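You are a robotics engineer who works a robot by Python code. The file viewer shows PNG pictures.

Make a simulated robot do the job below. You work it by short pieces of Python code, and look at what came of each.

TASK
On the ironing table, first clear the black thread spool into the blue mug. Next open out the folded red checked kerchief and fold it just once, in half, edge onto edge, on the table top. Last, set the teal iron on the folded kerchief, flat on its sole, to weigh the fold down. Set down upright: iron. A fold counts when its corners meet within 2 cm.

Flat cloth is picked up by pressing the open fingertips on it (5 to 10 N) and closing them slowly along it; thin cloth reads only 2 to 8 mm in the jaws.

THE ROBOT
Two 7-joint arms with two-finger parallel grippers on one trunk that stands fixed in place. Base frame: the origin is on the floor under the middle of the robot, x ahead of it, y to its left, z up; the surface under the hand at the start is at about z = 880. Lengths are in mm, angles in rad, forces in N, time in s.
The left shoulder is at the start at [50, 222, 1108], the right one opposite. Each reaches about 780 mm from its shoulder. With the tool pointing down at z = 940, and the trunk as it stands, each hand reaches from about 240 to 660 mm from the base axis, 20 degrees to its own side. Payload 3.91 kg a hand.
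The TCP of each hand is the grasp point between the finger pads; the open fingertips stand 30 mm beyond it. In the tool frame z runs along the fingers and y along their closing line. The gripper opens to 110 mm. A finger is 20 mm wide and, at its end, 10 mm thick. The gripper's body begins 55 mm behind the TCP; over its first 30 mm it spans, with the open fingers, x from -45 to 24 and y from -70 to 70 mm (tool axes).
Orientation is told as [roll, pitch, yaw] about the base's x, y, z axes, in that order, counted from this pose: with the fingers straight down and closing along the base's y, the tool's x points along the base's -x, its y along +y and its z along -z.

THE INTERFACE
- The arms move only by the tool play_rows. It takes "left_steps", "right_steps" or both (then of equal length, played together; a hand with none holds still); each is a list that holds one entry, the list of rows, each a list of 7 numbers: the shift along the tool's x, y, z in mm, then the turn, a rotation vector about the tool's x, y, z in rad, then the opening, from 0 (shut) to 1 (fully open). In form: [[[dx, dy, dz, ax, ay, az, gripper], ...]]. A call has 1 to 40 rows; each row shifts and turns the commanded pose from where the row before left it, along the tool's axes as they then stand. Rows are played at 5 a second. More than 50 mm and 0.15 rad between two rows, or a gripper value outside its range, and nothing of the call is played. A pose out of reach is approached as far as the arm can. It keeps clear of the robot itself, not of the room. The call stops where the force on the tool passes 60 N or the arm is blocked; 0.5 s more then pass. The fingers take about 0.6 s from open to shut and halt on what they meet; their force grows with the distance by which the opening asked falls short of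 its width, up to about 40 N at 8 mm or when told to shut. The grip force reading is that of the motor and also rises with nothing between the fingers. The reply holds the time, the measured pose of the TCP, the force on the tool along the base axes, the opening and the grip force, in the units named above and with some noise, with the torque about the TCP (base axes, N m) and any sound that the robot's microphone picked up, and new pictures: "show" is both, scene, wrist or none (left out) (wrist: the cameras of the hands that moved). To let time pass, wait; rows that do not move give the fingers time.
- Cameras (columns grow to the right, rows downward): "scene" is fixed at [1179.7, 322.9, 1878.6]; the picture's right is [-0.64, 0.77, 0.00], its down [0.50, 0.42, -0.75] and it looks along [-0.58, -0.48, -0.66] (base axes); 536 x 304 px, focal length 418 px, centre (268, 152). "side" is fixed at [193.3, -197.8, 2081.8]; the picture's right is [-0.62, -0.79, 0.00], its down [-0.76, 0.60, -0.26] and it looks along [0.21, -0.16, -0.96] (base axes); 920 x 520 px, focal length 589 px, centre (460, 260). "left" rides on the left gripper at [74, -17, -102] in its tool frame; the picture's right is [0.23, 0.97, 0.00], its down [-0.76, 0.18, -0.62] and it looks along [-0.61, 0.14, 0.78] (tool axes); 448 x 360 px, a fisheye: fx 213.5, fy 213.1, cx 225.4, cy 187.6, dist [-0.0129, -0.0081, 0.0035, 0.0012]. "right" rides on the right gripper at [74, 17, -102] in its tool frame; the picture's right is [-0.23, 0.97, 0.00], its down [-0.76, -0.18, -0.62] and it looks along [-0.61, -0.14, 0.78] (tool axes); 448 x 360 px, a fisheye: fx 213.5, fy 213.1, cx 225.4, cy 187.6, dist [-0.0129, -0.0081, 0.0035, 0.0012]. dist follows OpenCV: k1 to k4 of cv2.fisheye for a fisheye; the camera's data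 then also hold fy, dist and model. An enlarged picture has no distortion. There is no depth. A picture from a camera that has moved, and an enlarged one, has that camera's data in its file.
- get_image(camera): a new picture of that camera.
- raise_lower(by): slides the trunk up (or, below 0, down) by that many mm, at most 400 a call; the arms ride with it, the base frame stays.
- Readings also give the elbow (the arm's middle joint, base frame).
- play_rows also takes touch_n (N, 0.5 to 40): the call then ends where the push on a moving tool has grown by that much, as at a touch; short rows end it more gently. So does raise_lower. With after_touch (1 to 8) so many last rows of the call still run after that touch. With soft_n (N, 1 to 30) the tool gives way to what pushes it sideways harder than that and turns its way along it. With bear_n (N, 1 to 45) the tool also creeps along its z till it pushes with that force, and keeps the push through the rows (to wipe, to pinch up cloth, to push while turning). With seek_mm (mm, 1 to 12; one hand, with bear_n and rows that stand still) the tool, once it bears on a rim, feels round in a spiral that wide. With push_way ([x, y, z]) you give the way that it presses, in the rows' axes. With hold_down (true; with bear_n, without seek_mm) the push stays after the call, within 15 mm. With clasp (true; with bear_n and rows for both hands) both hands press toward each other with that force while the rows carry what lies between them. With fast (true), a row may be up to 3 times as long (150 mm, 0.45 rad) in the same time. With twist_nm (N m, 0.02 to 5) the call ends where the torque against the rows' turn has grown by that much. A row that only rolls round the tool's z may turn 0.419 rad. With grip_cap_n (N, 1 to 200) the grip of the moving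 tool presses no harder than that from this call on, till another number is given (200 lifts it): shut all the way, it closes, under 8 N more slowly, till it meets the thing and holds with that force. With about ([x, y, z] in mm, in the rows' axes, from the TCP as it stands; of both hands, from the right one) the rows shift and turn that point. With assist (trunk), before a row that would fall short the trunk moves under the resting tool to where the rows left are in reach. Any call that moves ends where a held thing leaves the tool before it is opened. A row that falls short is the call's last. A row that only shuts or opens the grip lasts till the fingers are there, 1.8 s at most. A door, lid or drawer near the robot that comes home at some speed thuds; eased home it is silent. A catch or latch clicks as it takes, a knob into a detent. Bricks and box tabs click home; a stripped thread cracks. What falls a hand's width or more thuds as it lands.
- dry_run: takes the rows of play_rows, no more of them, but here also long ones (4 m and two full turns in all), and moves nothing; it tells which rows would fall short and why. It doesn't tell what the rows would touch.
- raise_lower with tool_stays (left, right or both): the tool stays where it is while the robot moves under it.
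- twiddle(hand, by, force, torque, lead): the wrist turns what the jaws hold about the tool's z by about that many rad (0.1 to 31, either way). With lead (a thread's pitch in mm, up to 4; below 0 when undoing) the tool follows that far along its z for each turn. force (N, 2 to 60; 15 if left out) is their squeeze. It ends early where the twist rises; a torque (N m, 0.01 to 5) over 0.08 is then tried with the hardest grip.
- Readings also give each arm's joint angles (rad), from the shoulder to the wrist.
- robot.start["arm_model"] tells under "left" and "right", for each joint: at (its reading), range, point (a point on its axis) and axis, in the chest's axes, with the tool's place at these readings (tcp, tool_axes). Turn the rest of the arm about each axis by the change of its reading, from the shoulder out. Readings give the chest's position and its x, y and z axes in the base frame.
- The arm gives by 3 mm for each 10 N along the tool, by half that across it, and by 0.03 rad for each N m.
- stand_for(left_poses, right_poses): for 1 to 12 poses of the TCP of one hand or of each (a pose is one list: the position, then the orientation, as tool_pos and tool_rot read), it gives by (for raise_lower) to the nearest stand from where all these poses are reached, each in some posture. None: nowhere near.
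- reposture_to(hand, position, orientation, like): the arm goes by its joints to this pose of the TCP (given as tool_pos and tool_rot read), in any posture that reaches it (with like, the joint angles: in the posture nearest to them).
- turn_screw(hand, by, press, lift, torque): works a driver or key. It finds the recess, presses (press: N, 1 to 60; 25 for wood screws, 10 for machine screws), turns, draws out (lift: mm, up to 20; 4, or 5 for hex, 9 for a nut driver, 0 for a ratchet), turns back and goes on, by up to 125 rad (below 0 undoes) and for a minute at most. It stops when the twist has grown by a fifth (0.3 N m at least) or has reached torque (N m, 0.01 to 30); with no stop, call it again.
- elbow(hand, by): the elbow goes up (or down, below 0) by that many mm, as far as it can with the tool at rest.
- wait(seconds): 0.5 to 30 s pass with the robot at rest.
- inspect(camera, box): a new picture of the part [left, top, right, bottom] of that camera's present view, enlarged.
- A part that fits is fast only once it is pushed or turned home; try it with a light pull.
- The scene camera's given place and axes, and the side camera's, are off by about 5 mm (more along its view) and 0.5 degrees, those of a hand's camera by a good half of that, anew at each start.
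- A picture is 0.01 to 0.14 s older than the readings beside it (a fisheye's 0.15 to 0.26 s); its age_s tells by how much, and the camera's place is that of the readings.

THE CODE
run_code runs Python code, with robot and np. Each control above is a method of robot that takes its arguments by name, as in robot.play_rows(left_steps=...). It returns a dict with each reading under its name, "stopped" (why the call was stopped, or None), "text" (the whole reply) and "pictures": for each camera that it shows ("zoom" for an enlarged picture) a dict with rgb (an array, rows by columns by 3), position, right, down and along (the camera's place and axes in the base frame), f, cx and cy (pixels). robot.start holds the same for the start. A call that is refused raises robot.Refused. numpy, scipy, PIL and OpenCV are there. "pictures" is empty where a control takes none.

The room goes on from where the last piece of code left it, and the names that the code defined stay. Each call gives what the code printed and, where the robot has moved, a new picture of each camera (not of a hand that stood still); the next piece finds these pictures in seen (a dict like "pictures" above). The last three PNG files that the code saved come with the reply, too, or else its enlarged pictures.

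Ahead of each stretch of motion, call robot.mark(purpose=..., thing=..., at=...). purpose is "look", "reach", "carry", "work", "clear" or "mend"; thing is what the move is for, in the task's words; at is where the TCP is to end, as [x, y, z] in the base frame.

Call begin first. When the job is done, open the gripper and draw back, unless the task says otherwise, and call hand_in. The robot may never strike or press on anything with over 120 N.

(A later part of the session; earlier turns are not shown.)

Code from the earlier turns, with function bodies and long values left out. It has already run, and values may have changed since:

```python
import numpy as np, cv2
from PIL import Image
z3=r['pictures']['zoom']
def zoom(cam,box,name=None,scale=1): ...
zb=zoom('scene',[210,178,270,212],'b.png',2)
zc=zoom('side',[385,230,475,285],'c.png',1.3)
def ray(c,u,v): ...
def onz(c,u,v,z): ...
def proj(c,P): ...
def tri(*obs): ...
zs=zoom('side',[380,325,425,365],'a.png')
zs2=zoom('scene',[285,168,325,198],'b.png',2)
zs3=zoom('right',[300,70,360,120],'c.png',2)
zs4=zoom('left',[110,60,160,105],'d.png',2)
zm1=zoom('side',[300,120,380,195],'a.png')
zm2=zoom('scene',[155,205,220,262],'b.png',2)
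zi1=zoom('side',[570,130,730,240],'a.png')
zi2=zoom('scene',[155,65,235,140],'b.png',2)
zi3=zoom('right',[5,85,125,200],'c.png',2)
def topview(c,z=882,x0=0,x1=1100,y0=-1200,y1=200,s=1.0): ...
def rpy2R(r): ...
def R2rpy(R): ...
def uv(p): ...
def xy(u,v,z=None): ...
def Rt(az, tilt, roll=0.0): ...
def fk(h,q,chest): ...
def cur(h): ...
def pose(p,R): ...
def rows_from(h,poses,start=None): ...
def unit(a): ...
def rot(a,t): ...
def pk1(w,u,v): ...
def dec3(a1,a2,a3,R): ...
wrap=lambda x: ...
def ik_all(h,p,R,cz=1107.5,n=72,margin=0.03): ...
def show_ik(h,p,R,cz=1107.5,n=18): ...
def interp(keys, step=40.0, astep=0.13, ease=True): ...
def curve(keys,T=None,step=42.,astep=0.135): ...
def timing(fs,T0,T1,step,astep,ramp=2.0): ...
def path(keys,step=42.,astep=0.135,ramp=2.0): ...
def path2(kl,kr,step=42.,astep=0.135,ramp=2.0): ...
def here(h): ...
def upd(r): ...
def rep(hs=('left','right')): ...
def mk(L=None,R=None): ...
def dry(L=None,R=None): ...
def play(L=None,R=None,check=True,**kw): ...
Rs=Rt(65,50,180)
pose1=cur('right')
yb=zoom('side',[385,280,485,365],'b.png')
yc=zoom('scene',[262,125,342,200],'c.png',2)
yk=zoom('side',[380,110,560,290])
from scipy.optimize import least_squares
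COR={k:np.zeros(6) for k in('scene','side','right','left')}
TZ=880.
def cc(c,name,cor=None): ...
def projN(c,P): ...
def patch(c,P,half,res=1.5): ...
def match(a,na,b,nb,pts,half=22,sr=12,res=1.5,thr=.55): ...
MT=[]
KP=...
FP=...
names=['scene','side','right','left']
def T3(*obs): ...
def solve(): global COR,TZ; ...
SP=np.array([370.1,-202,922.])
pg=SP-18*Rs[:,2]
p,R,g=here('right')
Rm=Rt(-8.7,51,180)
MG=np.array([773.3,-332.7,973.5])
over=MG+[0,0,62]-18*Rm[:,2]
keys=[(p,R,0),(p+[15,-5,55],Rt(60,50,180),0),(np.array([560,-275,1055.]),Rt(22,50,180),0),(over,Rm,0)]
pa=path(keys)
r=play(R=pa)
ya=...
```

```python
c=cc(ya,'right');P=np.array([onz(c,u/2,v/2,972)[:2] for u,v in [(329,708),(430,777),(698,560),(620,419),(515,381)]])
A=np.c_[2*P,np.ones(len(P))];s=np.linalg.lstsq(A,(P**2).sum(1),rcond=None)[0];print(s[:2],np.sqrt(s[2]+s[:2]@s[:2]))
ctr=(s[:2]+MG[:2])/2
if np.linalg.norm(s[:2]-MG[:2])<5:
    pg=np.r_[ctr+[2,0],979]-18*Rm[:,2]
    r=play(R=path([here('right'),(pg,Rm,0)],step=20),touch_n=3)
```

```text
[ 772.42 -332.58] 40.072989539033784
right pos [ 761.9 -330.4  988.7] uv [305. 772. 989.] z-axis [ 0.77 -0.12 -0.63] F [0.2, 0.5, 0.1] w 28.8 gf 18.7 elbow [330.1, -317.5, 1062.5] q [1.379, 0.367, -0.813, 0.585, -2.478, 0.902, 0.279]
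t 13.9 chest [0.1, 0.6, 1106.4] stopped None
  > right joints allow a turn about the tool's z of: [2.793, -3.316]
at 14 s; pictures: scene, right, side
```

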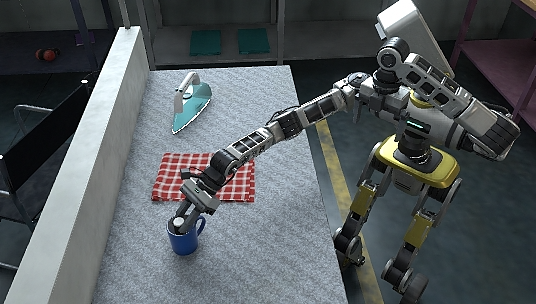

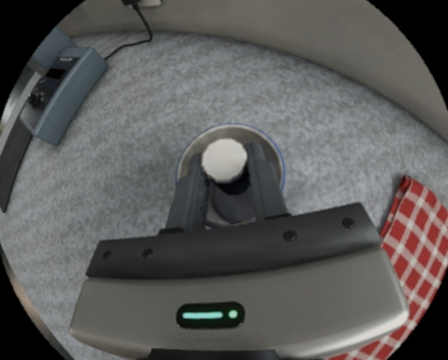

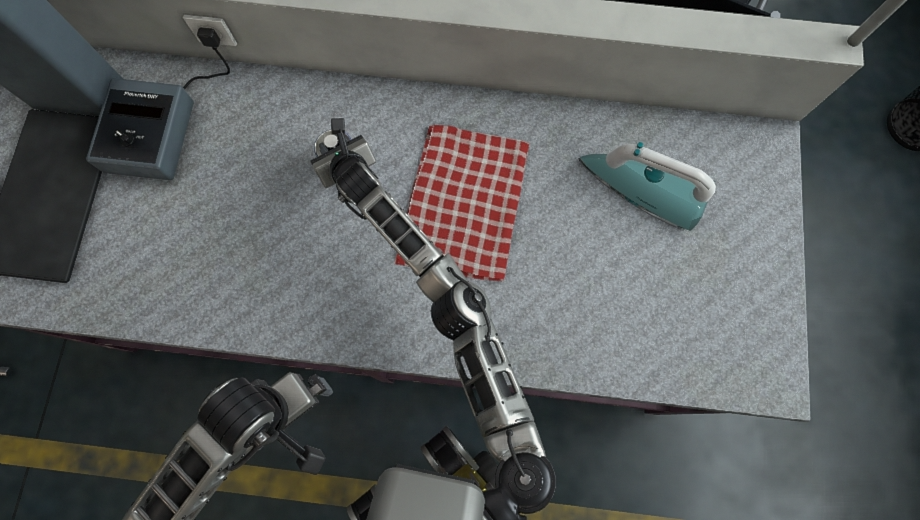

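```python
c=cc(zc,'side')
for n,(u,v) in dict(c1=(217,314),le=(291,0),ne1=(450,372),ne2=(660,413),ne3=(1050,517)).items(): P=onz(c,u/1.3,v/1.3,886);print(n,P,uv(P))
for n,(u,v,z) in dict(c2=(184,349,884),c3=(202,403,882),c4=(158,418,880)).items(): P=onz(c,u/1.3,v/1.3,z);print(n,P,uv(P))
c=cc(yk,'side')
for n,(u,v,z) in dict(FLtop=(353,44,895),FLin=(343,46,890),FR=(631,96,890),NRtop=(560,486,886),NRb=(558,494,881),Rmid=(592,300,886),Lmid=(292,255,886)).items(): P=onz(c,u,v,z);print(n,P,uv(P))
c=cc(zi1,'side')
for n,(u,v,z) in dict(tip=(121,135,884),a=(200,218,881),b=(345,328,881),c=(480,410,881),d=(588,459,881),e=(655,475,890)).items(): P=onz(c,u,v,z);print('iron',n,P,uv(P))
print('handle',uv(onz(cc(zm1,'side'),550,452,950)))
p,R,g=here('right')
robot.mark(purpose='clear',thing='black thread spool',at=[float(x) for x in p-60*R[:,2]+[0,0,25]])
r=play(R=[(p,R,.335),(p,R,.335)])
ya=zoom('right',[150,100,310,230],'a.png',2)
```

```text
c1 [ 528.7 -307.4  886. ] [156.48 591.21 886.  ]
le [ 566.01 -351.3   886.  ] [151.83 648.64 886.  ]
ne1 [ 495.81 -332.47  886.  ] [115.5  585.68 886.  ]
ne2 [ 467.86 -356.18  886.  ] [ 78.97 582.69 886.  ]
ne3 [ 412.34 -397.02  886.  ] [ 10.83 572.3  886.  ]
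c2 [ 527.78 -299.42  884.  ] [161.47 584.92 884.  ]
c3 [ 518.75 -296.28  882.  ] [157.31 576.32 882.  ]
c4 [ 521.84 -288.94  880.  ] [164.69 573.31 880.  ]
FLtop [ 720.34 -545.96  895.  ] [123.3  895.41 895.  ]
FLin [ 726.   -540.32  890.  ] [131.29 895.43 890.  ]
FR [ 555.93 -687.86  890.  ] [-93.29 879.49 890.  ]
NRtop [ 353.11 -450.64  886.  ] [-68.97 568.34 886.  ]
NRb [ 350.1  -446.79  881.  ] [-68.37 563.48 881.  ]
Rmid [ 448.03 -559.67  886.  ] [-78.94 712.55 886.  ]
Lmid [ 614.48 -406.19  886.  ] [147.29 721.72 886.  ]
iron tip [ 462.24 -751.68  884.  ] [-204.66  858.37  884.  ]
iron a [ 408.67 -754.17  881.  ] [-244.31  822.25  881.  ]
iron b [ 326.66 -770.17  881.  ] [-313.61  775.58  881.  ]
iron c [ 259.07 -791.52  881.  ] [-376.5   742.88  881.  ]
iron d [ 211.5  -813.87  881.  ] [-425.94  725.04  881.  ]
iron e [ 187.16 -827.65  890.  ] [-452.9   717.58  890.  ]
handle [263.3  711.94 950.  ]
right pos [ 761.6 -331.2  990.2] uv [304. 773. 990.] z-axis [ 0.77 -0.12 -0.63] F [0.2, 0.1, -0.8] w 36.8 gf 0.1 elbow [330.1, -317.5, 1062.5] q [1.379, 0.367, -0.815, 0.585, -2.482, 0.904, 0.286]
t 15.6 chest [0.1, 0.6, 1106.4] stopped None
  > right joints allow a turn about the tool's z of: [2.793, -3.316]
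at 16 s; pictures: scene, right, side, a.png
```

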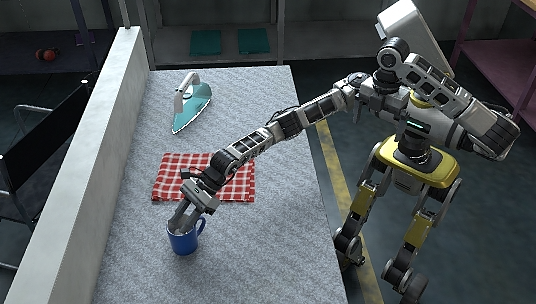

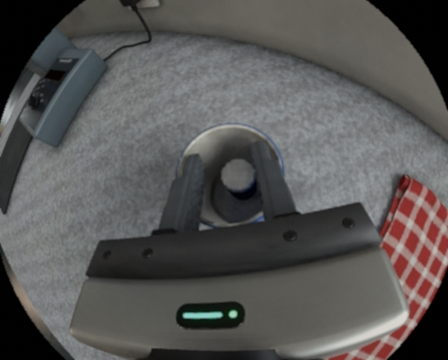

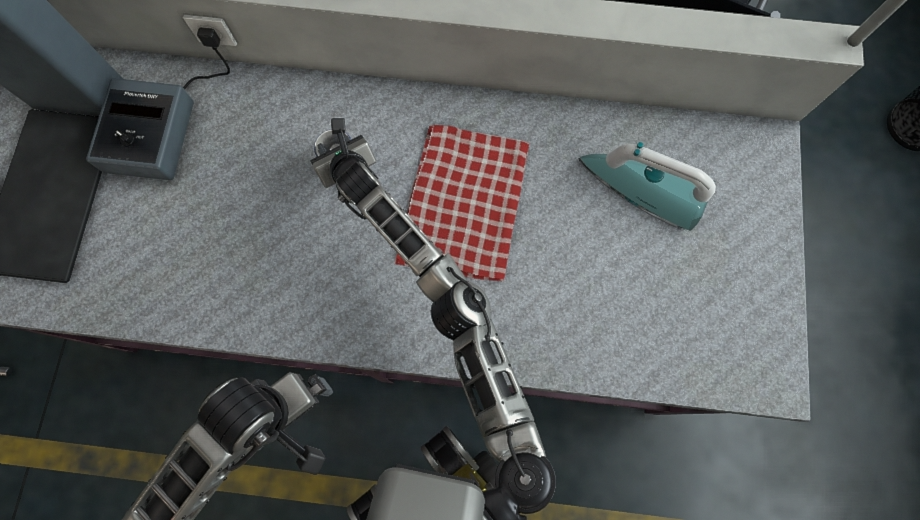

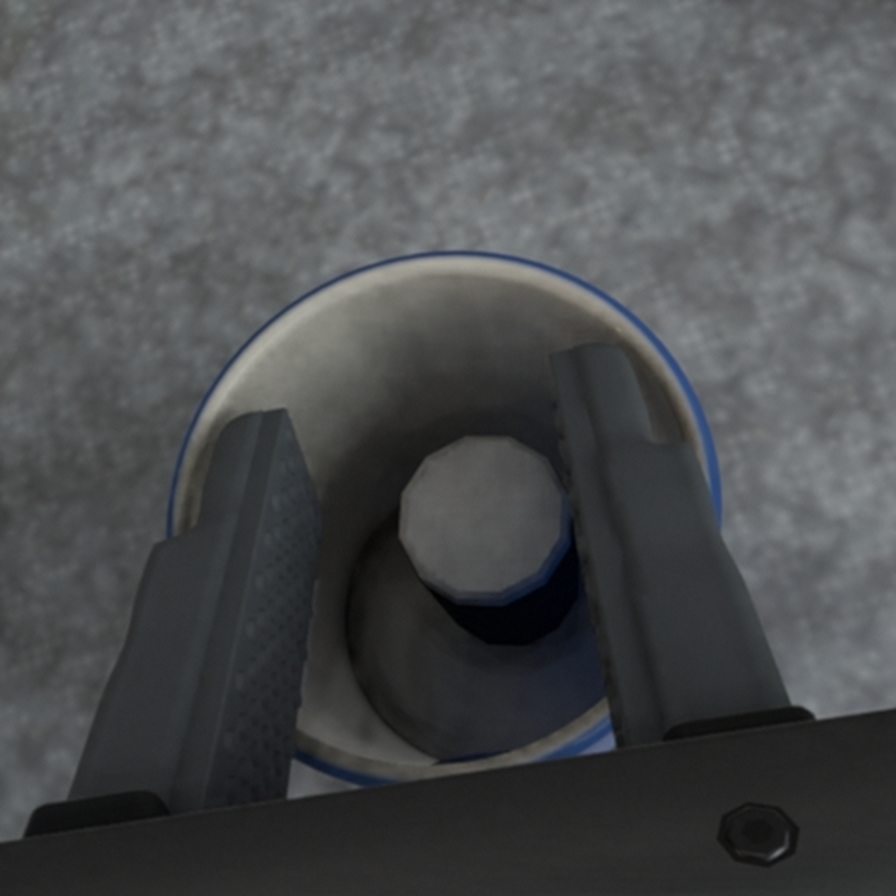

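```python
p,R,g=here('right')
Rp=Rt(-140.5,0,180);pin=xy(139.8,628.5,886+30)
keys=[(p,R,g),(p-35*R[:,2]+[0,0,30],R,g),(np.array([640,-338,1040.]),Rt(-15,28,235),.42),(pin+[8,0,62],Rt(-30,5,283),.47),(pin+[0,0,20],Rp,.47)]
pa=path(keys);print(len(pa))
robot.mark(purpose='reach',thing='red checked kerchief, top corner',at=[float(x) for x in pin])
r=play(R=pa,grip_cap_n=200)
if r:
    ya=zoom('right',[130,90,330,240],'a.png',2)
    yb=zoom('scene',[205,155,285,215],'b.png',2)
```

```text
21
right pos [ 543.2 -345.4  935.5] uv [140. 628. 936.] z-axis [-0.  0. -1.] F [-0.2, -0.2, -0.1] w 51.2 gf 0.1 elbow [274.4, -409.1, 1047.7] q [1.264, 0.744, -0.929, 1.18, -1.953, 1.866, 2.758]
t 20.3 chest [0.1, 0.4, 1106.6] stopped None
  > right joints allow a turn about the tool's z of: [0.349, -5.76]
at 20 s; pictures: scene, right, side, a.png, b.png
```

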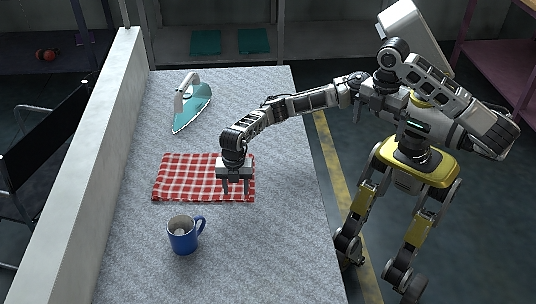

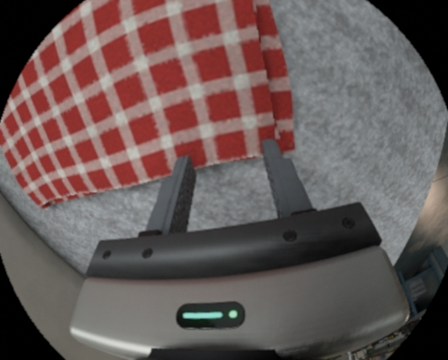

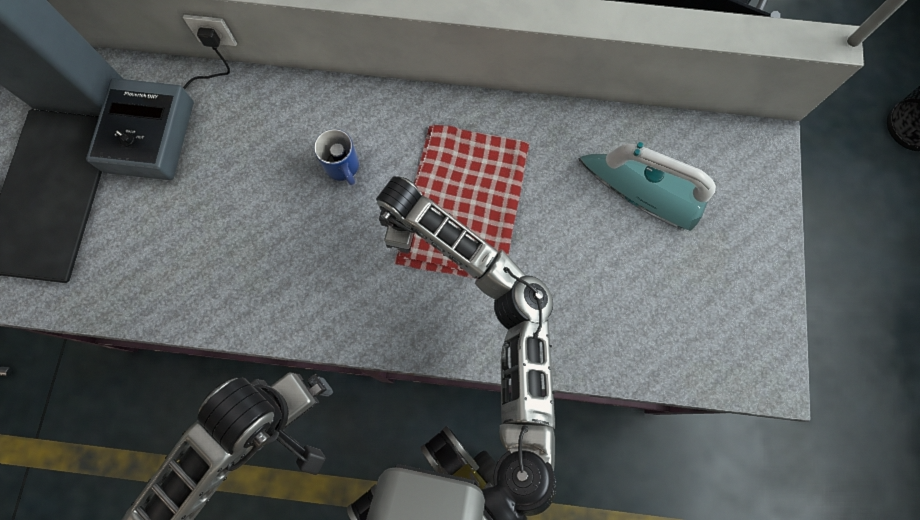

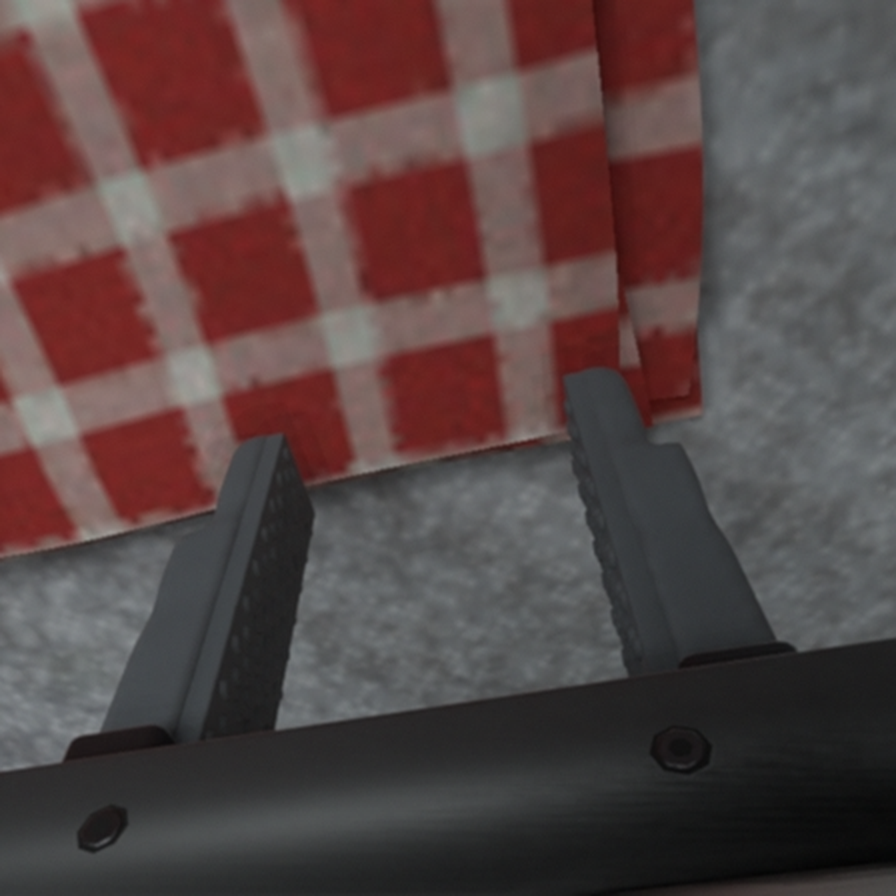

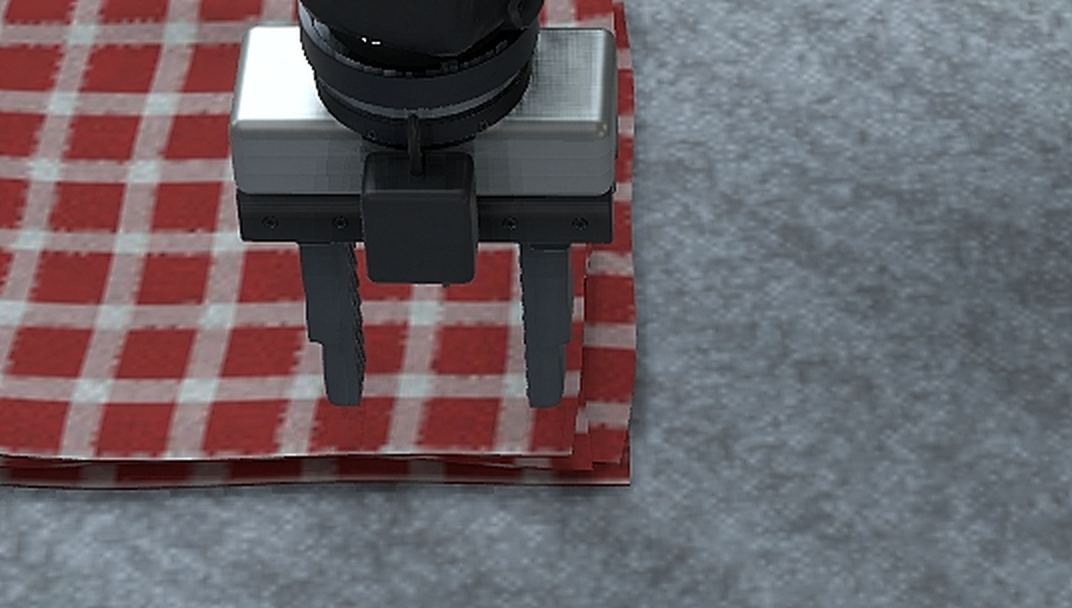

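```python
p,R,g=here('right')
pa=[(pin+[0,0,z],Rp,g) for z in (14,8,4,1,-1,-3,-5,-7,-9)]
r=play(R=pa,touch_n=2.5)
p,R,g=here('right')
pa=[(p,R,g)]*3+[(p,R,x) for x in np.linspace(g,0,12)[1:]]
r=play(R=pa,bear_n=5,check=False)
ya=zoom('right',[150,100,310,220],'a.png',2)
yb=zoom('scene',[205,165,275,215],'b.png',2)
```

```text
right pos [ 543.4 -346.7  916.3] uv [139. 629. 916.] z-axis [-0.  0. -1.] F [-0.4, -0.4, 1.2] w 51.2 gf 0.0 elbow [269.4, -411.6, 1039.0] q [1.227, 0.745, -0.935, 1.18, -1.962, 1.826, 2.751]
t 22.3 chest [-0.1, 0.5, 1106.6] stopped stopped in row 8 (right hand): the force on the tool changed by as much as was asked; the commanded pose now lies on the row's line, as far along as the tool got
  > right joints allow a turn about the tool's z of: [0.175, -5.76]
  > stopped in row 8 (right hand): the force on the tool changed by as much as was asked; the commanded pose now lies on the row's line, as far along as the tool got
right pos [ 543.7 -345.9  915.2] uv [140. 629. 915.] z-axis [ 0.01 -0.   -1.  ] F [0.1, -0.1, 3.7] w 10.2 gf 39.2 elbow [269.2, -415.2, 1041.8] q [1.223, 0.749, -0.935, 1.19, -1.967, 1.817, 2.765]
t 27.0 chest [-0.3, 0.6, 1106.6] stopped None
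  > right joints allow a turn about the tool's z of: [0.175, -5.76]
at 27 s; pictures: scene, right, side, a.png, b.png
```

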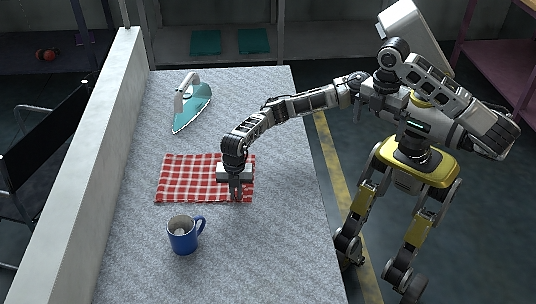

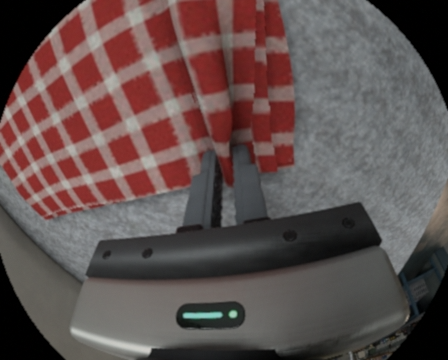

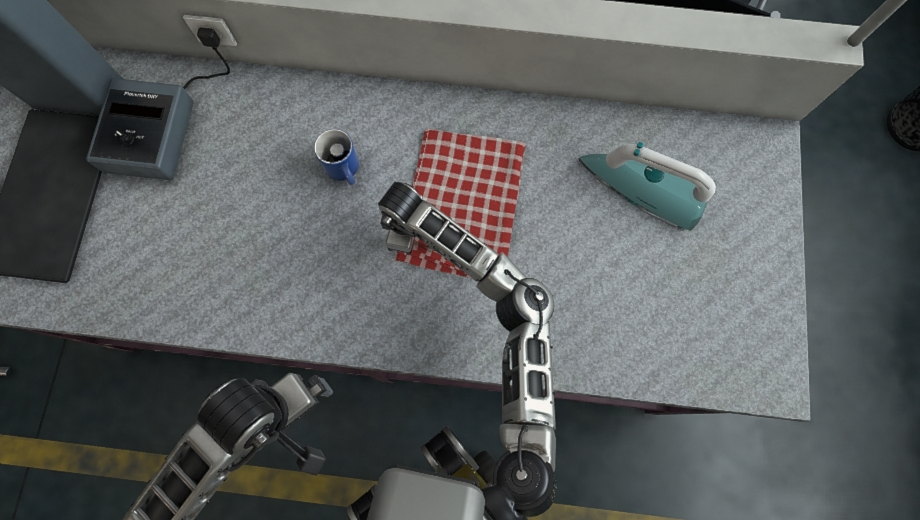

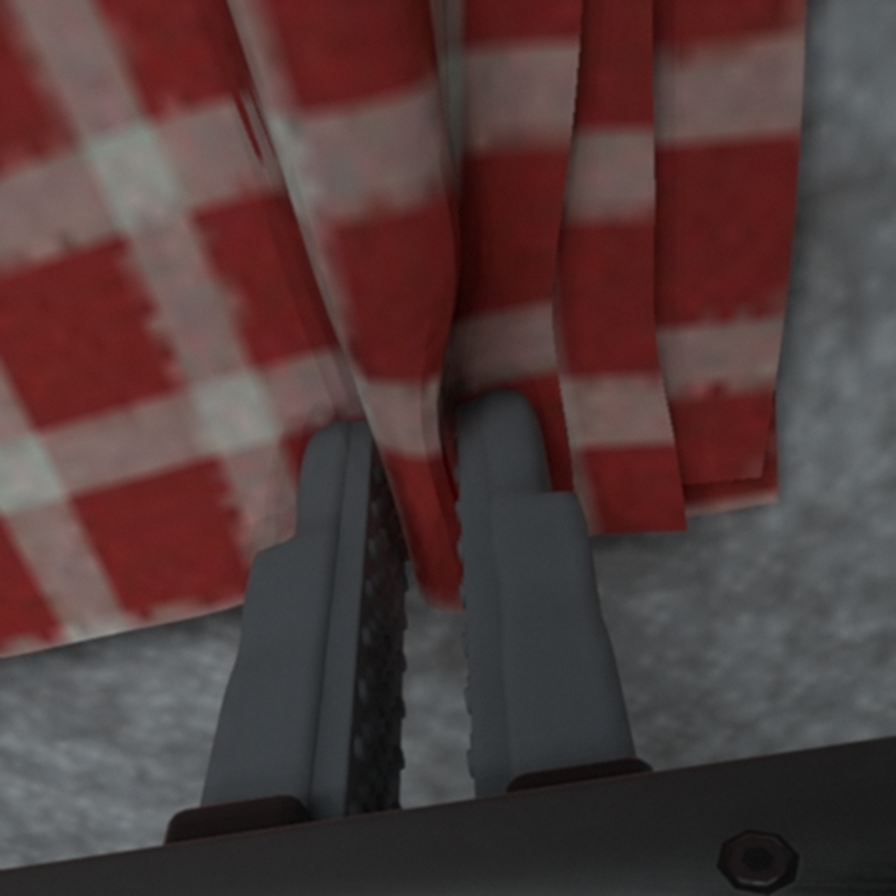

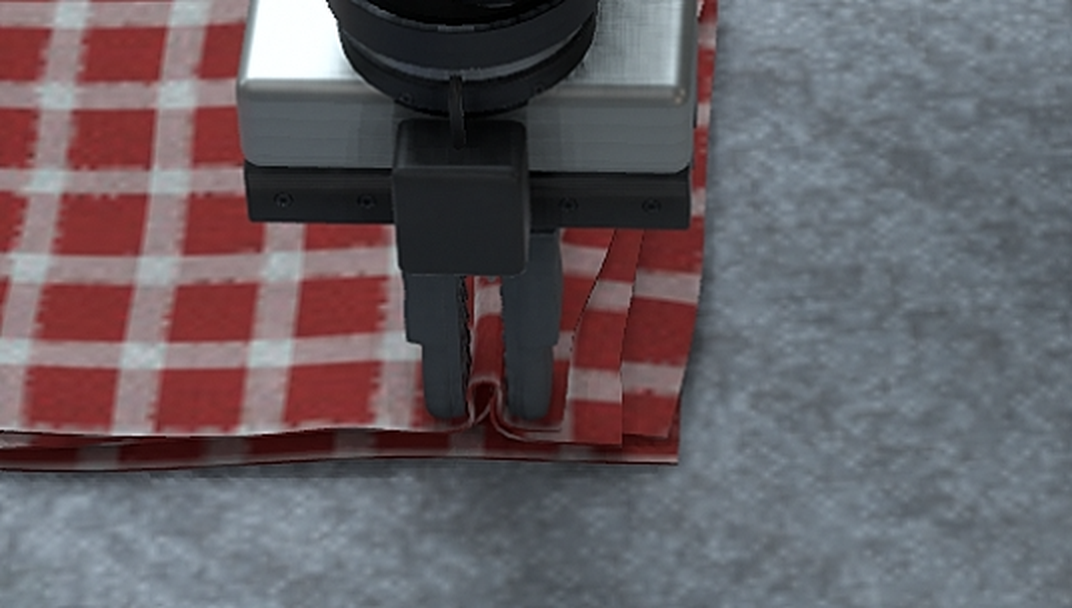

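```python
yb=zoom('scene',[226,189,256,206],'b.png',2)
ya=zoom('side',[385,235,445,275],'a.png',1)
print(yb['f'])
```

```text
6681.9
at 27 s; pictures: b.png, a.png
```

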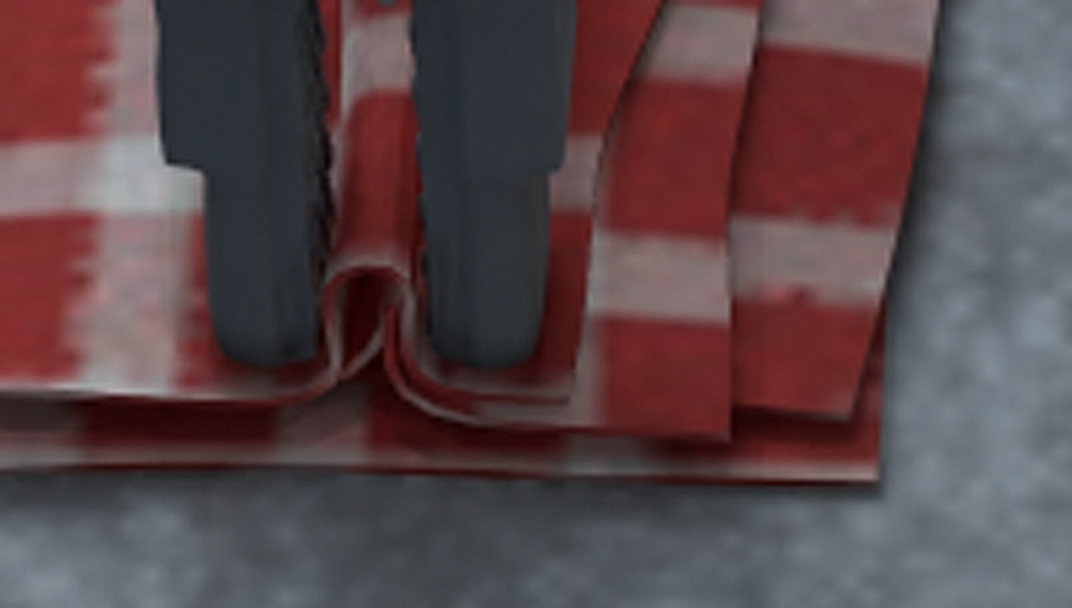

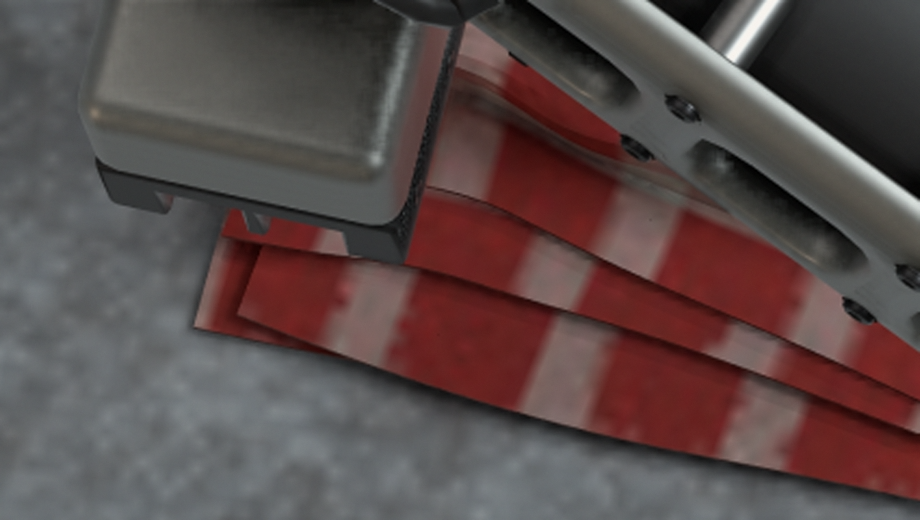

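```python
p,R,g=here('right')
keys=[(p,R,0),(xy(140,632,1010),Rt(-50,5,270),0),(xy(150,620,1230),Rt(-30,40,270),0),(xy(190,540,1470),Rt(10,65,270),0),(xy(240,450,1590),Rt(45,75,270),0)]
lay=[(xy(120,430,1400),Rt(40,65,270),0),(xy(-100,420,1160),Rt(30,35,270),0),(xy(-330,400,930),Rt(45,0,270),0)]
print(dry(R=keys[1:]+lay))
pa=path(keys,step=38,ramp=3);print(len(pa),dry(R=pa))
for k in keys[3:]+lay: print(uv(k[0]));show_ik('right',k[0],k[1],n=12)
```

```text
right hand would fall short: row 4, 7 (row 4: the arm is stretched; short by 58.0 mm and 0.227 rad; another posture of the arm reaches the last pose; with assist the robot looks for a place from which the rows are in reach)
23 right hand would fall short: row 20, 21, 22, 23 (row 20: the arm is stretched; short by 7.0 mm and 0.035 rad; the last pose is in reach with the trunk moved by 100.0 mm; with assist the robot looks for a place from which the rows are in reach)
[ 190.  540. 1470.]
 wrist dist 536
  -180 [ 2.07  0.16 -0.09  0.98  0.34 -1.91 -1.61] [ 299. -269. 1266.]
  -180 [ 2.07  0.16 -0.09  0.98 -2.8   1.91  1.53] [ 299. -269. 1266.]
  -150 [ 2.1  -0.08  0.38  0.98 -0.21 -1.93 -1.87] [ 297. -207. 1275.]
  -120 [ 2.25 -0.27  0.87  0.98 -0.74 -1.81 -2.1 ] [ 269. -157. 1299.]
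  -120 [ 2.25 -0.27  0.87  0.98  2.4   1.82  1.04] [ 269. -157. 1299.]
   -60 [ 2.73 -0.35  1.97  0.98 -1.68 -1.36 -2.27] [ 171. -140. 1367.]
   -60 [ 2.73 -0.35  1.97  0.98  1.46  1.36  0.87] [ 171. -140. 1367.]
   -30 [ 2.93 -0.2   2.49  0.98 -2.18 -1.13 -2.18] [ 127. -176. 1392.]
   -30 [ 2.93 -0.2   2.49  0.98  0.96  1.13  0.96] [ 127. -176. 1392.]
    60 [ 2.88  0.47 -2.34  0.98  2.3  -1.08 -1.4 ] [ 134. -344. 1367.]
    60 [ 2.88  0.47 -2.34  0.98 -0.84  1.08  1.74] [ 134. -344. 1367.]
    90 [ 2.63  0.58 -1.75  0.98  1.8  -1.3  -1.28] [ 180. -369. 1333.]
    90 [ 2.63  0.58 -1.75  0.98 -1.35  1.3   1.86] [ 180. -369. 1333.]
   120 [ 2.35  0.55 -1.13  0.98  1.33 -1.55 -1.28] [ 231. -362. 1299.]
   120 [ 2.35  0.55 -1.13  0.98 -1.81  1.55  1.86] [ 231. -362. 1299.]
   150 [ 2.15  0.39 -0.57  0.98  0.86 -1.77 -1.4 ] [ 275. -325. 1275.]
   150 [ 2.15  0.39 -0.57  0.98 -2.28  1.77  1.75] [ 275. -325. 1275.]
[ 240.  450. 1590.]
 wrist dist 617
[ 120.  430. 1400.]
 wrist dist 439
    60 [ 0.26  2.53  0.3   1.59 -0.04  0.94  1.08] [   6. -390. 1351.]
    90 [-0.02  2.22  0.87  1.59  2.5  -1.06 -1.64] [  67. -451. 1299.]
    90 [-0.02  2.22  0.87  1.59 -0.64  1.06  1.5 ] [  67. -451. 1299.]
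   120 [ 2.49  1.01 -1.37  1.59  2.04 -1.35 -1.38] [ 153. -466. 1248.]
   120 [ 2.49  1.01 -1.37  1.59 -1.1   1.35  1.76] [ 153. -466. 1248.]
   120 [-0.66  2.13  1.78  1.59  2.04 -1.35 -1.38] [ 153. -466. 1248.]
   120 [-0.66  2.13  1.78  1.59 -1.1   1.35  1.76] [ 153. -466. 1248.]
   150 [ 1.99  0.81 -0.59  1.59  1.67 -1.71 -1.27] [ 239. -430. 1210.]
   150 [ 1.99  0.81 -0.59  1.59 -1.47  1.71  1.87] [ 239. -430. 1210.]
[-100.  420. 1160.]
 wrist dist 299
   -30 [ 2.78 -0.35  1.58  2.21 -2.27 -1.67  2.48] [ 152. -140. 1375.]
   -30 [ 2.78 -0.35  1.58  2.21  0.87  1.67 -0.67] [ 152. -140. 1375.]
    90 [ 1.12  2.43 -0.56  2.21  2.56 -1.32 -2.02] [-140. -425. 1218.]
    90 [ 1.12  2.43 -0.56  2.21 -0.59  1.32  1.12] [-140. -425. 1218.]
   120 [ 1.54  2.05 -0.64  2.21  2.29 -1.63 -1.67] [ -75. -493. 1127.]
   120 [ 1.54  2.05 -0.64  2.21 -0.85  1.63  1.48] [ -75. -493. 1127.]
[-330.  400.  930.]
 wrist dist 293
   -90 [ 1.59  0.49  1.52  2.23 -1.61 -1.59  1.21] [ 304. -380. 1114.]
   -90 [ 1.59  0.49  1.52  2.23  1.53  1.59 -1.93] [ 304. -380. 1114.]
   -60 [ 2.11  0.46  1.53  2.23 -1.85 -1.12  1.28] [ 270. -374. 1241.]
   -60 [ 2.11  0.46  1.53  2.23  1.29  1.12 -1.86] [ 270. -374. 1241.]
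   -30 [ 2.63  0.45  1.55  2.23 -2.24 -0.69  1.56] [ 177. -370. 1334.]
   -30 [ 2.63  0.45  1.55  2.23  0.9   0.69 -1.58] [ 177. -370. 1334.]
at 27 s; pictures: scene, side
```

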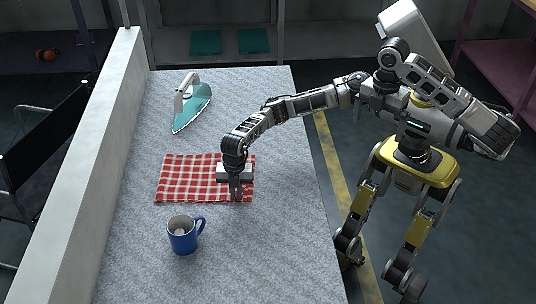

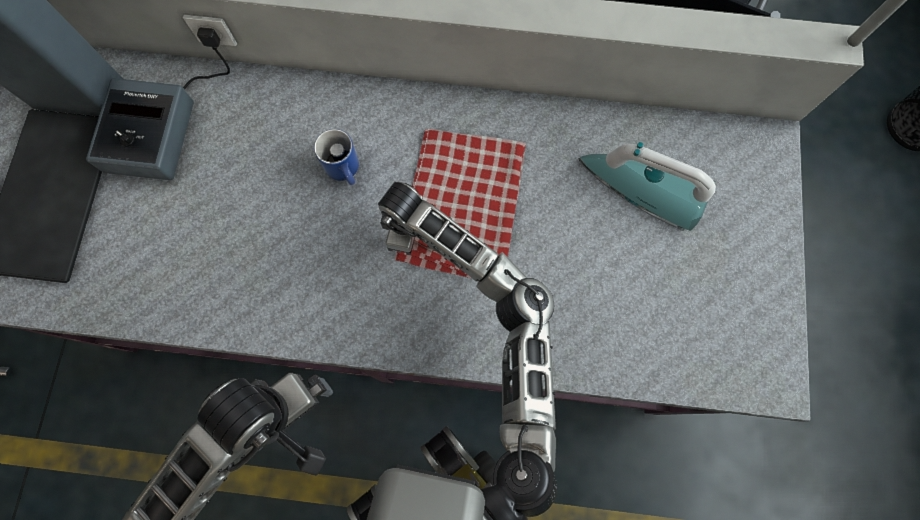

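```python
def summ(h,p,R,cz,n=36):
    s,d=ik_all(h,p,R,cz,n);s=[x for x in s if x[1][5]>0]
    return 'd%.0f '%d+' '.join('%d%s'%(round(x[0]),'*' if x[1][1]>1.571 else '') for x in s)
for cz in (1107,1239):
  print('chest',cz)
  for (u,v) in [(-400,300),(-400,400),(-330,330),(-330,400),(-250,330),(-250,400),(-330,500),(-330,600)]:
    print((u,v),summ('right',xy(u,v,912),Rt(-45,0,180),cz))
show_ik('right',xy(-330,400,912),Rt(-45,0,180),1239,n=24)
show_ik('right',xy(-330,400,912),Rt(-45,0,180),1107,n=36)
```

```text
chest 1107
(-400, 300) d297 -110 -100 -90 -80 -70 -70* -60 -60* -50 -50* -40 -40* -30 -30*
(-400, 400) d346 -110 -100 -90 -80 -70 -60 -60* -50 -50* -40 -40* -30 -30* -20 -20* -10*
(-330, 330) d249 -110 -100 -90 -80 -70 -60 -50 -40 -30 -20
(-330, 400) d293 -110 -100 -90 -80 -70 -60 -50 -40 -30 -20
(-250, 330) d187 
(-250, 400) d243 -110 -100 -90 -80 -70 -60 -50 -40 -30 -20 -10 70* 80* 90* 100*
(-330, 500) d370 -110 -100 -90 -80 -70 -60 -50 -40 -30 -20 -10 0* 10* 20* 30* 40* 50* 60* 70* 80* 90* 100* 110*
(-330, 600) d457 -120 -110 -100 -90 -80 -70 -60 -50 -40 -40* -30 -30* -20 -20* -10 -10* 0 0* 10* 20* 30* 40* 50* 60* 70* 80* 90* 100* 110 110* 120 120*
chest 1239
(-400, 300) d327 -130 -120 -110 -100 -90 -80 -70 -60 -50 -50* -40 -40* -30* -20* -10* 0* 10* 20* 110 120 130
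(-400, 400) d372 -140 -130 -120 -110 -100 -90 -80 -70 -60 -50 -50* -40 -40* -30 -30* -20 -20* -10* 0* 10* 20* 30* 40* 50* 60* 110 120 130 140
(-330, 330) d284 -130 -120 -110 -100 -90 -80 -70 -60 -50 -50* -40 -40* -30 -30* -20 -20* 10* 20* 30* 40* 110 120 130
(-330, 400) d323 -130 -120 -110 -100 -90 -80 -70 -60 -50 -40 -40* -30 -30* -20 -20* -10 -10* 0* 10* 20* 30* 40* 50* 60* 70* 110 120 130
(-250, 330) d232 -130 -120 -110 -100 -90 -80 -70 -60 -50 -40 -40* -30 -30* -10 -10* 10* 20* 30* 40* 50* 60* 110 120 130
(-250, 400) d279 -130 -120 -110 -100 -90 -80 -70 -60 -50 -40 -40* -30 -30* -20 -20* -10 -10* 10* 20* 30* 40* 50* 60* 70* 80* 90* 110 120 130
(-330, 500) d395 -140 -130 -120 -110 -100 -90 -80 -70 -60 -50 -40 -40* -30 -30* -20 -20* -10 -10* 0 0* 10* 20* 30* 40* 50* 60* 70* 80* 90* 100 100* 110 110* 120 120* 130 140
(-330, 600) d477 -160 -150 -140 -130 -120 -110 -100 -90 -80 -70 -60 -50 -40 -30 -30* -20 -20* -10 -10* 0 0* 10 10* 20 20* 30* 40* 50* 60* 70* 80* 90 90* 100 100* 110 110* 120 120* 130 130* 140 140* 150 160
 wrist dist 323
  -135 [ 0.67  0.21  1.88  2.11 -0.76 -1.95  1.62] [ 223. -305. 1010.]
  -135 [ 0.67  0.21  1.88  2.11  2.38  1.95 -1.52] [ 223. -305. 1010.]
  -120 [ 0.89  0.29  1.96  2.11 -0.93 -1.77  1.46] [ 262. -326. 1056.]
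  -120 [ 0.89  0.29  1.96  2.11  2.21  1.77 -1.68] [ 262. -326. 1056.]
  -105 [ 1.1   0.38  2.03  2.11 -1.07 -1.58  1.33] [ 286. -351. 1109.]
  -105 [ 1.1   0.38  2.03  2.11  2.08  1.58 -1.81] [ 286. -351. 1109.]
   -90 [ 1.32  0.49  2.07  2.11 -1.18 -1.37  1.23] [ 295. -378. 1167.]
   -90 [ 1.32  0.49  2.07  2.11  1.96  1.37 -1.91] [ 295. -378. 1167.]
   -75 [ 1.55  0.6   2.09  2.11 -1.28 -1.15  1.15] [ 286. -405. 1224.]
   -75 [ 1.55  0.6   2.09  2.11  1.86  1.15 -1.99] [ 286. -405. 1224.]
   -60 [ 1.8   0.71  2.07  2.11 -1.37 -0.93  1.09] [ 262. -430. 1278.]
   -60 [ 1.8   0.71  2.07  2.11  1.77  0.93 -2.06] [ 262. -430. 1278.]
   -45 [ 2.07  0.81  2.02  2.11 -1.46 -0.7   1.04] [ 223. -451. 1324.]
   -45 [ 2.07  0.81  2.02  2.11  1.68  0.7  -2.1 ] [ 223. -451. 1324.]
   -45 [-1.07  2.33 -1.12  2.11 -1.46 -0.7   1.04] [ 223. -451. 1324.]
   -45 [-1.07  2.33 -1.12  2.11  1.68  0.7  -2.1 ] [ 223. -451. 1324.]
   -30 [ 2.39  0.9   1.91  2.11 -1.56 -0.47  1.01] [ 172. -468. 1359.]
   -30 [ 2.39  0.9   1.91  2.11  1.58  0.47 -2.13] [ 172. -468. 1359.]
   -30 [-0.75  2.24 -1.23  2.11 -1.56 -0.47  1.01] [ 172. -468. 1359.]
   -30 [-0.75  2.24 -1.23  2.11  1.58  0.47 -2.13] [ 172. -468. 1359.]
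   -15 [ 2.75  0.96  1.76  2.11 -1.73 -0.24  1.06] [ 113. -478. 1381.]
   -15 [ 2.75  0.96  1.76  2.11  1.41  0.24 -2.08] [ 113. -478. 1381.]
   -15 [-0.39  2.18 -1.38  2.11 -1.73 -0.24  1.06] [ 113. -478. 1381.]
   -15 [-0.39  2.18 -1.38  2.11  1.41  0.24 -2.08] [ 113. -478. 1381.]
     0 [ 0.    2.16 -1.57  2.11  0.    0.05 -0.79] [  49. -481. 1389.]
    15 [ 0.4   2.19 -1.77  2.11  1.73 -0.24 -2.63] [ -14. -478. 1381.]
    15 [ 0.4   2.19 -1.77  2.11 -1.41  0.24  0.51] [ -14. -478. 1381.]
    30 [ 0.76  2.25 -1.92  2.11  1.56 -0.47 -2.59] [ -73. -467. 1359.]
    30 [ 0.76  2.25 -1.92  2.11 -1.58  0.47  0.56] [ -73. -467. 1359.]
    45 [ 1.07  2.33 -2.02  2.11  1.46 -0.7  -2.61] [-124. -451. 1324.]
    45 [ 1.07  2.33 -2.02  2.11 -1.68  0.7   0.53] [-124. -451. 1324.]
    60 [ 1.35  2.44 -2.07  2.11  1.37 -0.93 -2.66] [-162. -429. 1278.]
    60 [ 1.35  2.44 -2.07  2.11 -1.77  0.93  0.48] [-162. -429. 1278.]
   105 [-1.1   0.38  1.12  2.11  1.07 -1.58 -2.91] [-187. -350. 1109.]
   105 [-1.1   0.38  1.12  2.11 -2.08  1.58  0.23] [-187. -350. 1109.]
   120 [-0.89  0.29  1.18  2.11 -2.21  1.77  0.11] [-162. -325. 1056.]
   135 [-0.67  0.21  1.26  2.11 -2.38  1.95 -0.05] [-123. -304. 1010.]
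 wrist dist 293
  -110 [ 1.21  0.48  1.59  2.23 -1.41 -1.88  1.24] [ 289. -378. 1017.]
  -110 [ 1.21  0.48  1.59  2.23  1.74  1.88 -1.9 ] [ 289. -378. 1017.]
  -100 [ 1.39  0.48  1.59  2.23 -1.48 -1.72  1.22] [ 300. -379. 1060.]
  -100 [ 1.39  0.48  1.59  2.23  1.66  1.72 -1.93] [ 300. -379. 1060.]
   -90 [ 1.56  0.49  1.59  2.23 -1.56 -1.56  1.21] [ 304. -380. 1104.]
   -90 [ 1.56  0.49  1.59  2.23  1.59  1.56 -1.93] [ 304. -380. 1104.]
   -80 [ 1.74  0.49  1.59  2.23 -1.63 -1.4   1.21] [ 300. -381. 1148.]
   -80 [ 1.74  0.49  1.59  2.23  1.51  1.4  -1.93] [ 300. -381. 1148.]
   -70 [ 1.91  0.49  1.59  2.23 -1.7  -1.25  1.23] [ 289. -381. 1191.]
   -70 [ 1.91  0.49  1.59  2.23  1.44  1.25 -1.91] [ 289. -381. 1191.]
   -60 [ 2.09  0.49  1.59  2.23 -1.79 -1.09  1.26] [ 270. -382. 1231.]
   -60 [ 2.09  0.49  1.59  2.23  1.35  1.09 -1.88] [ 270. -382. 1231.]
   -50 [ 2.26  0.5   1.58  2.23 -1.89 -0.94  1.31] [ 244. -383. 1268.]
   -50 [ 2.26  0.5   1.58  2.23  1.26  0.94 -1.84] [ 244. -383. 1268.]
   -40 [ 2.44  0.5   1.58  2.23 -2.01 -0.79  1.38] [ 213. -383. 1299.]
   -40 [ 2.44  0.5   1.58  2.23  1.13  0.79 -1.76] [ 213. -383. 1299.]
   -30 [ 2.61  0.5   1.58  2.23 -2.17 -0.65  1.5 ] [ 177. -383. 1324.]
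   -30 [ 2.61  0.5   1.58  2.23  0.97  0.65 -1.64] [ 177. -383. 1324.]
   -20 [ 2.79  0.5   1.58  2.23 -2.4  -0.53  1.69] [ 137. -384. 1343.]
   -20 [ 2.79  0.5   1.58  2.23  0.74  0.53 -1.45] [ 137. -384. 1343.]
at 27 s; pictures: none, as the robot has not moved
```

```python
robot.mark(purpose='work',thing='red checked kerchief: lift to open the last fold',at=[float(x) for x in xy(350,440,1580)])
r=robot.raise_lower(by=130);upd(r);rep()
ya=zoom('scene',[140,110,300,215],'a.png',2)
```

```text
left pos [ 341.8  -14.  1364. ] uv [ 232.  252. 1364.] z-axis [ 0.  0. -1.] F [-0.8, -0.3, 0.2] w 109.9 gf 0.0 elbow [284.8, 236.8, 1419.9] q [2.229, 0.11, -1.312, 1.286, -0.972, 2.012, -1.738]
right pos [ 543.7 -346.4 1040.4] uv [ 140.  629. 1040.] z-axis [ 0.01 -0.   -1.  ] F [0.2, -0.9, -0.4] w 4.0 gf 39.7 elbow [265.5, -413.7, 1166.2] q [1.216, 0.75, -0.934, 1.192, -1.969, 1.815, 2.765]
t 29.2 chest [-1.0, -0.8, 1235.3] stopped None
at 30 s; pictures: scene, right, left, side, a.png
```

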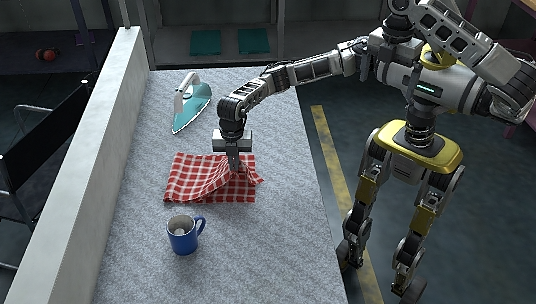

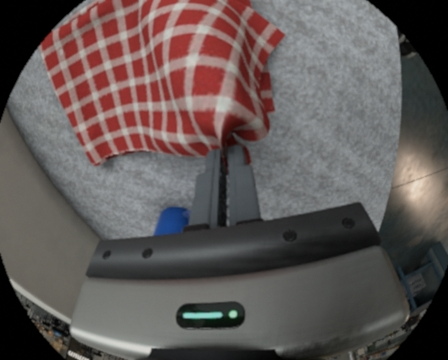

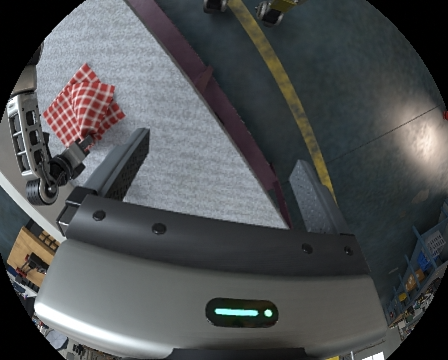

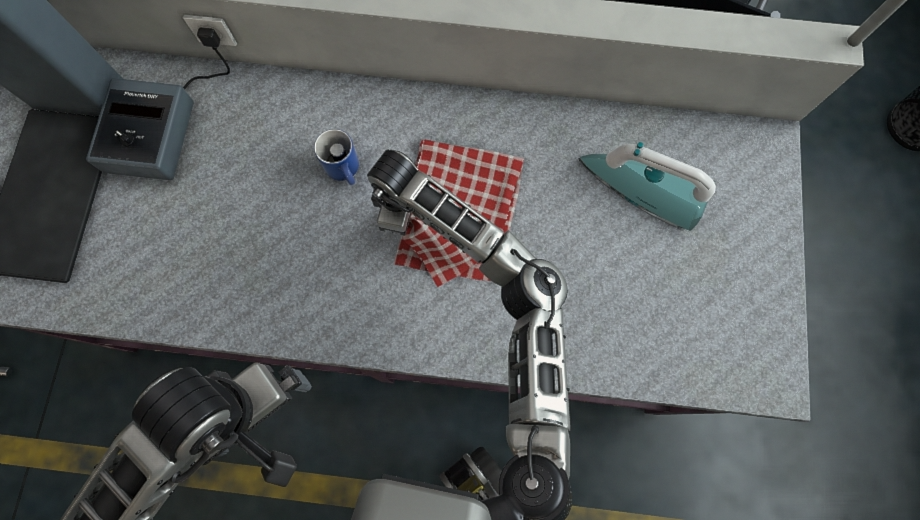

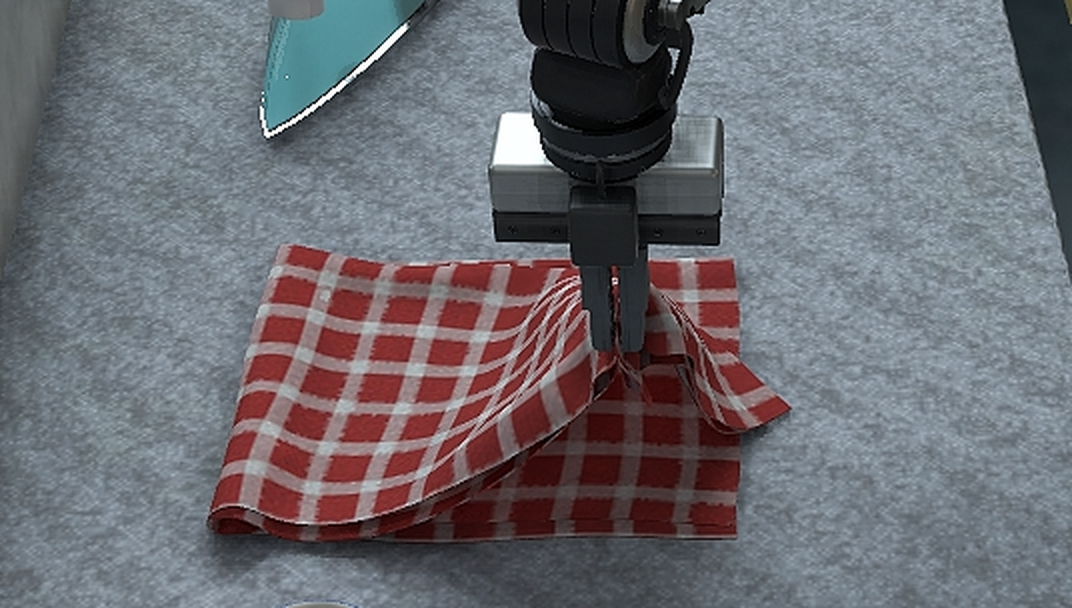

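```python
ya=zoom('scene',[215,155,265,190],'a.png',2)
yb=zoom('right',[185,105,285,205],'b.png',2)
yc=zoom('left',[45,60,135,165],'c.png',2)
```

```text
at 30 s; pictures: a.png, b.png, c.png
```

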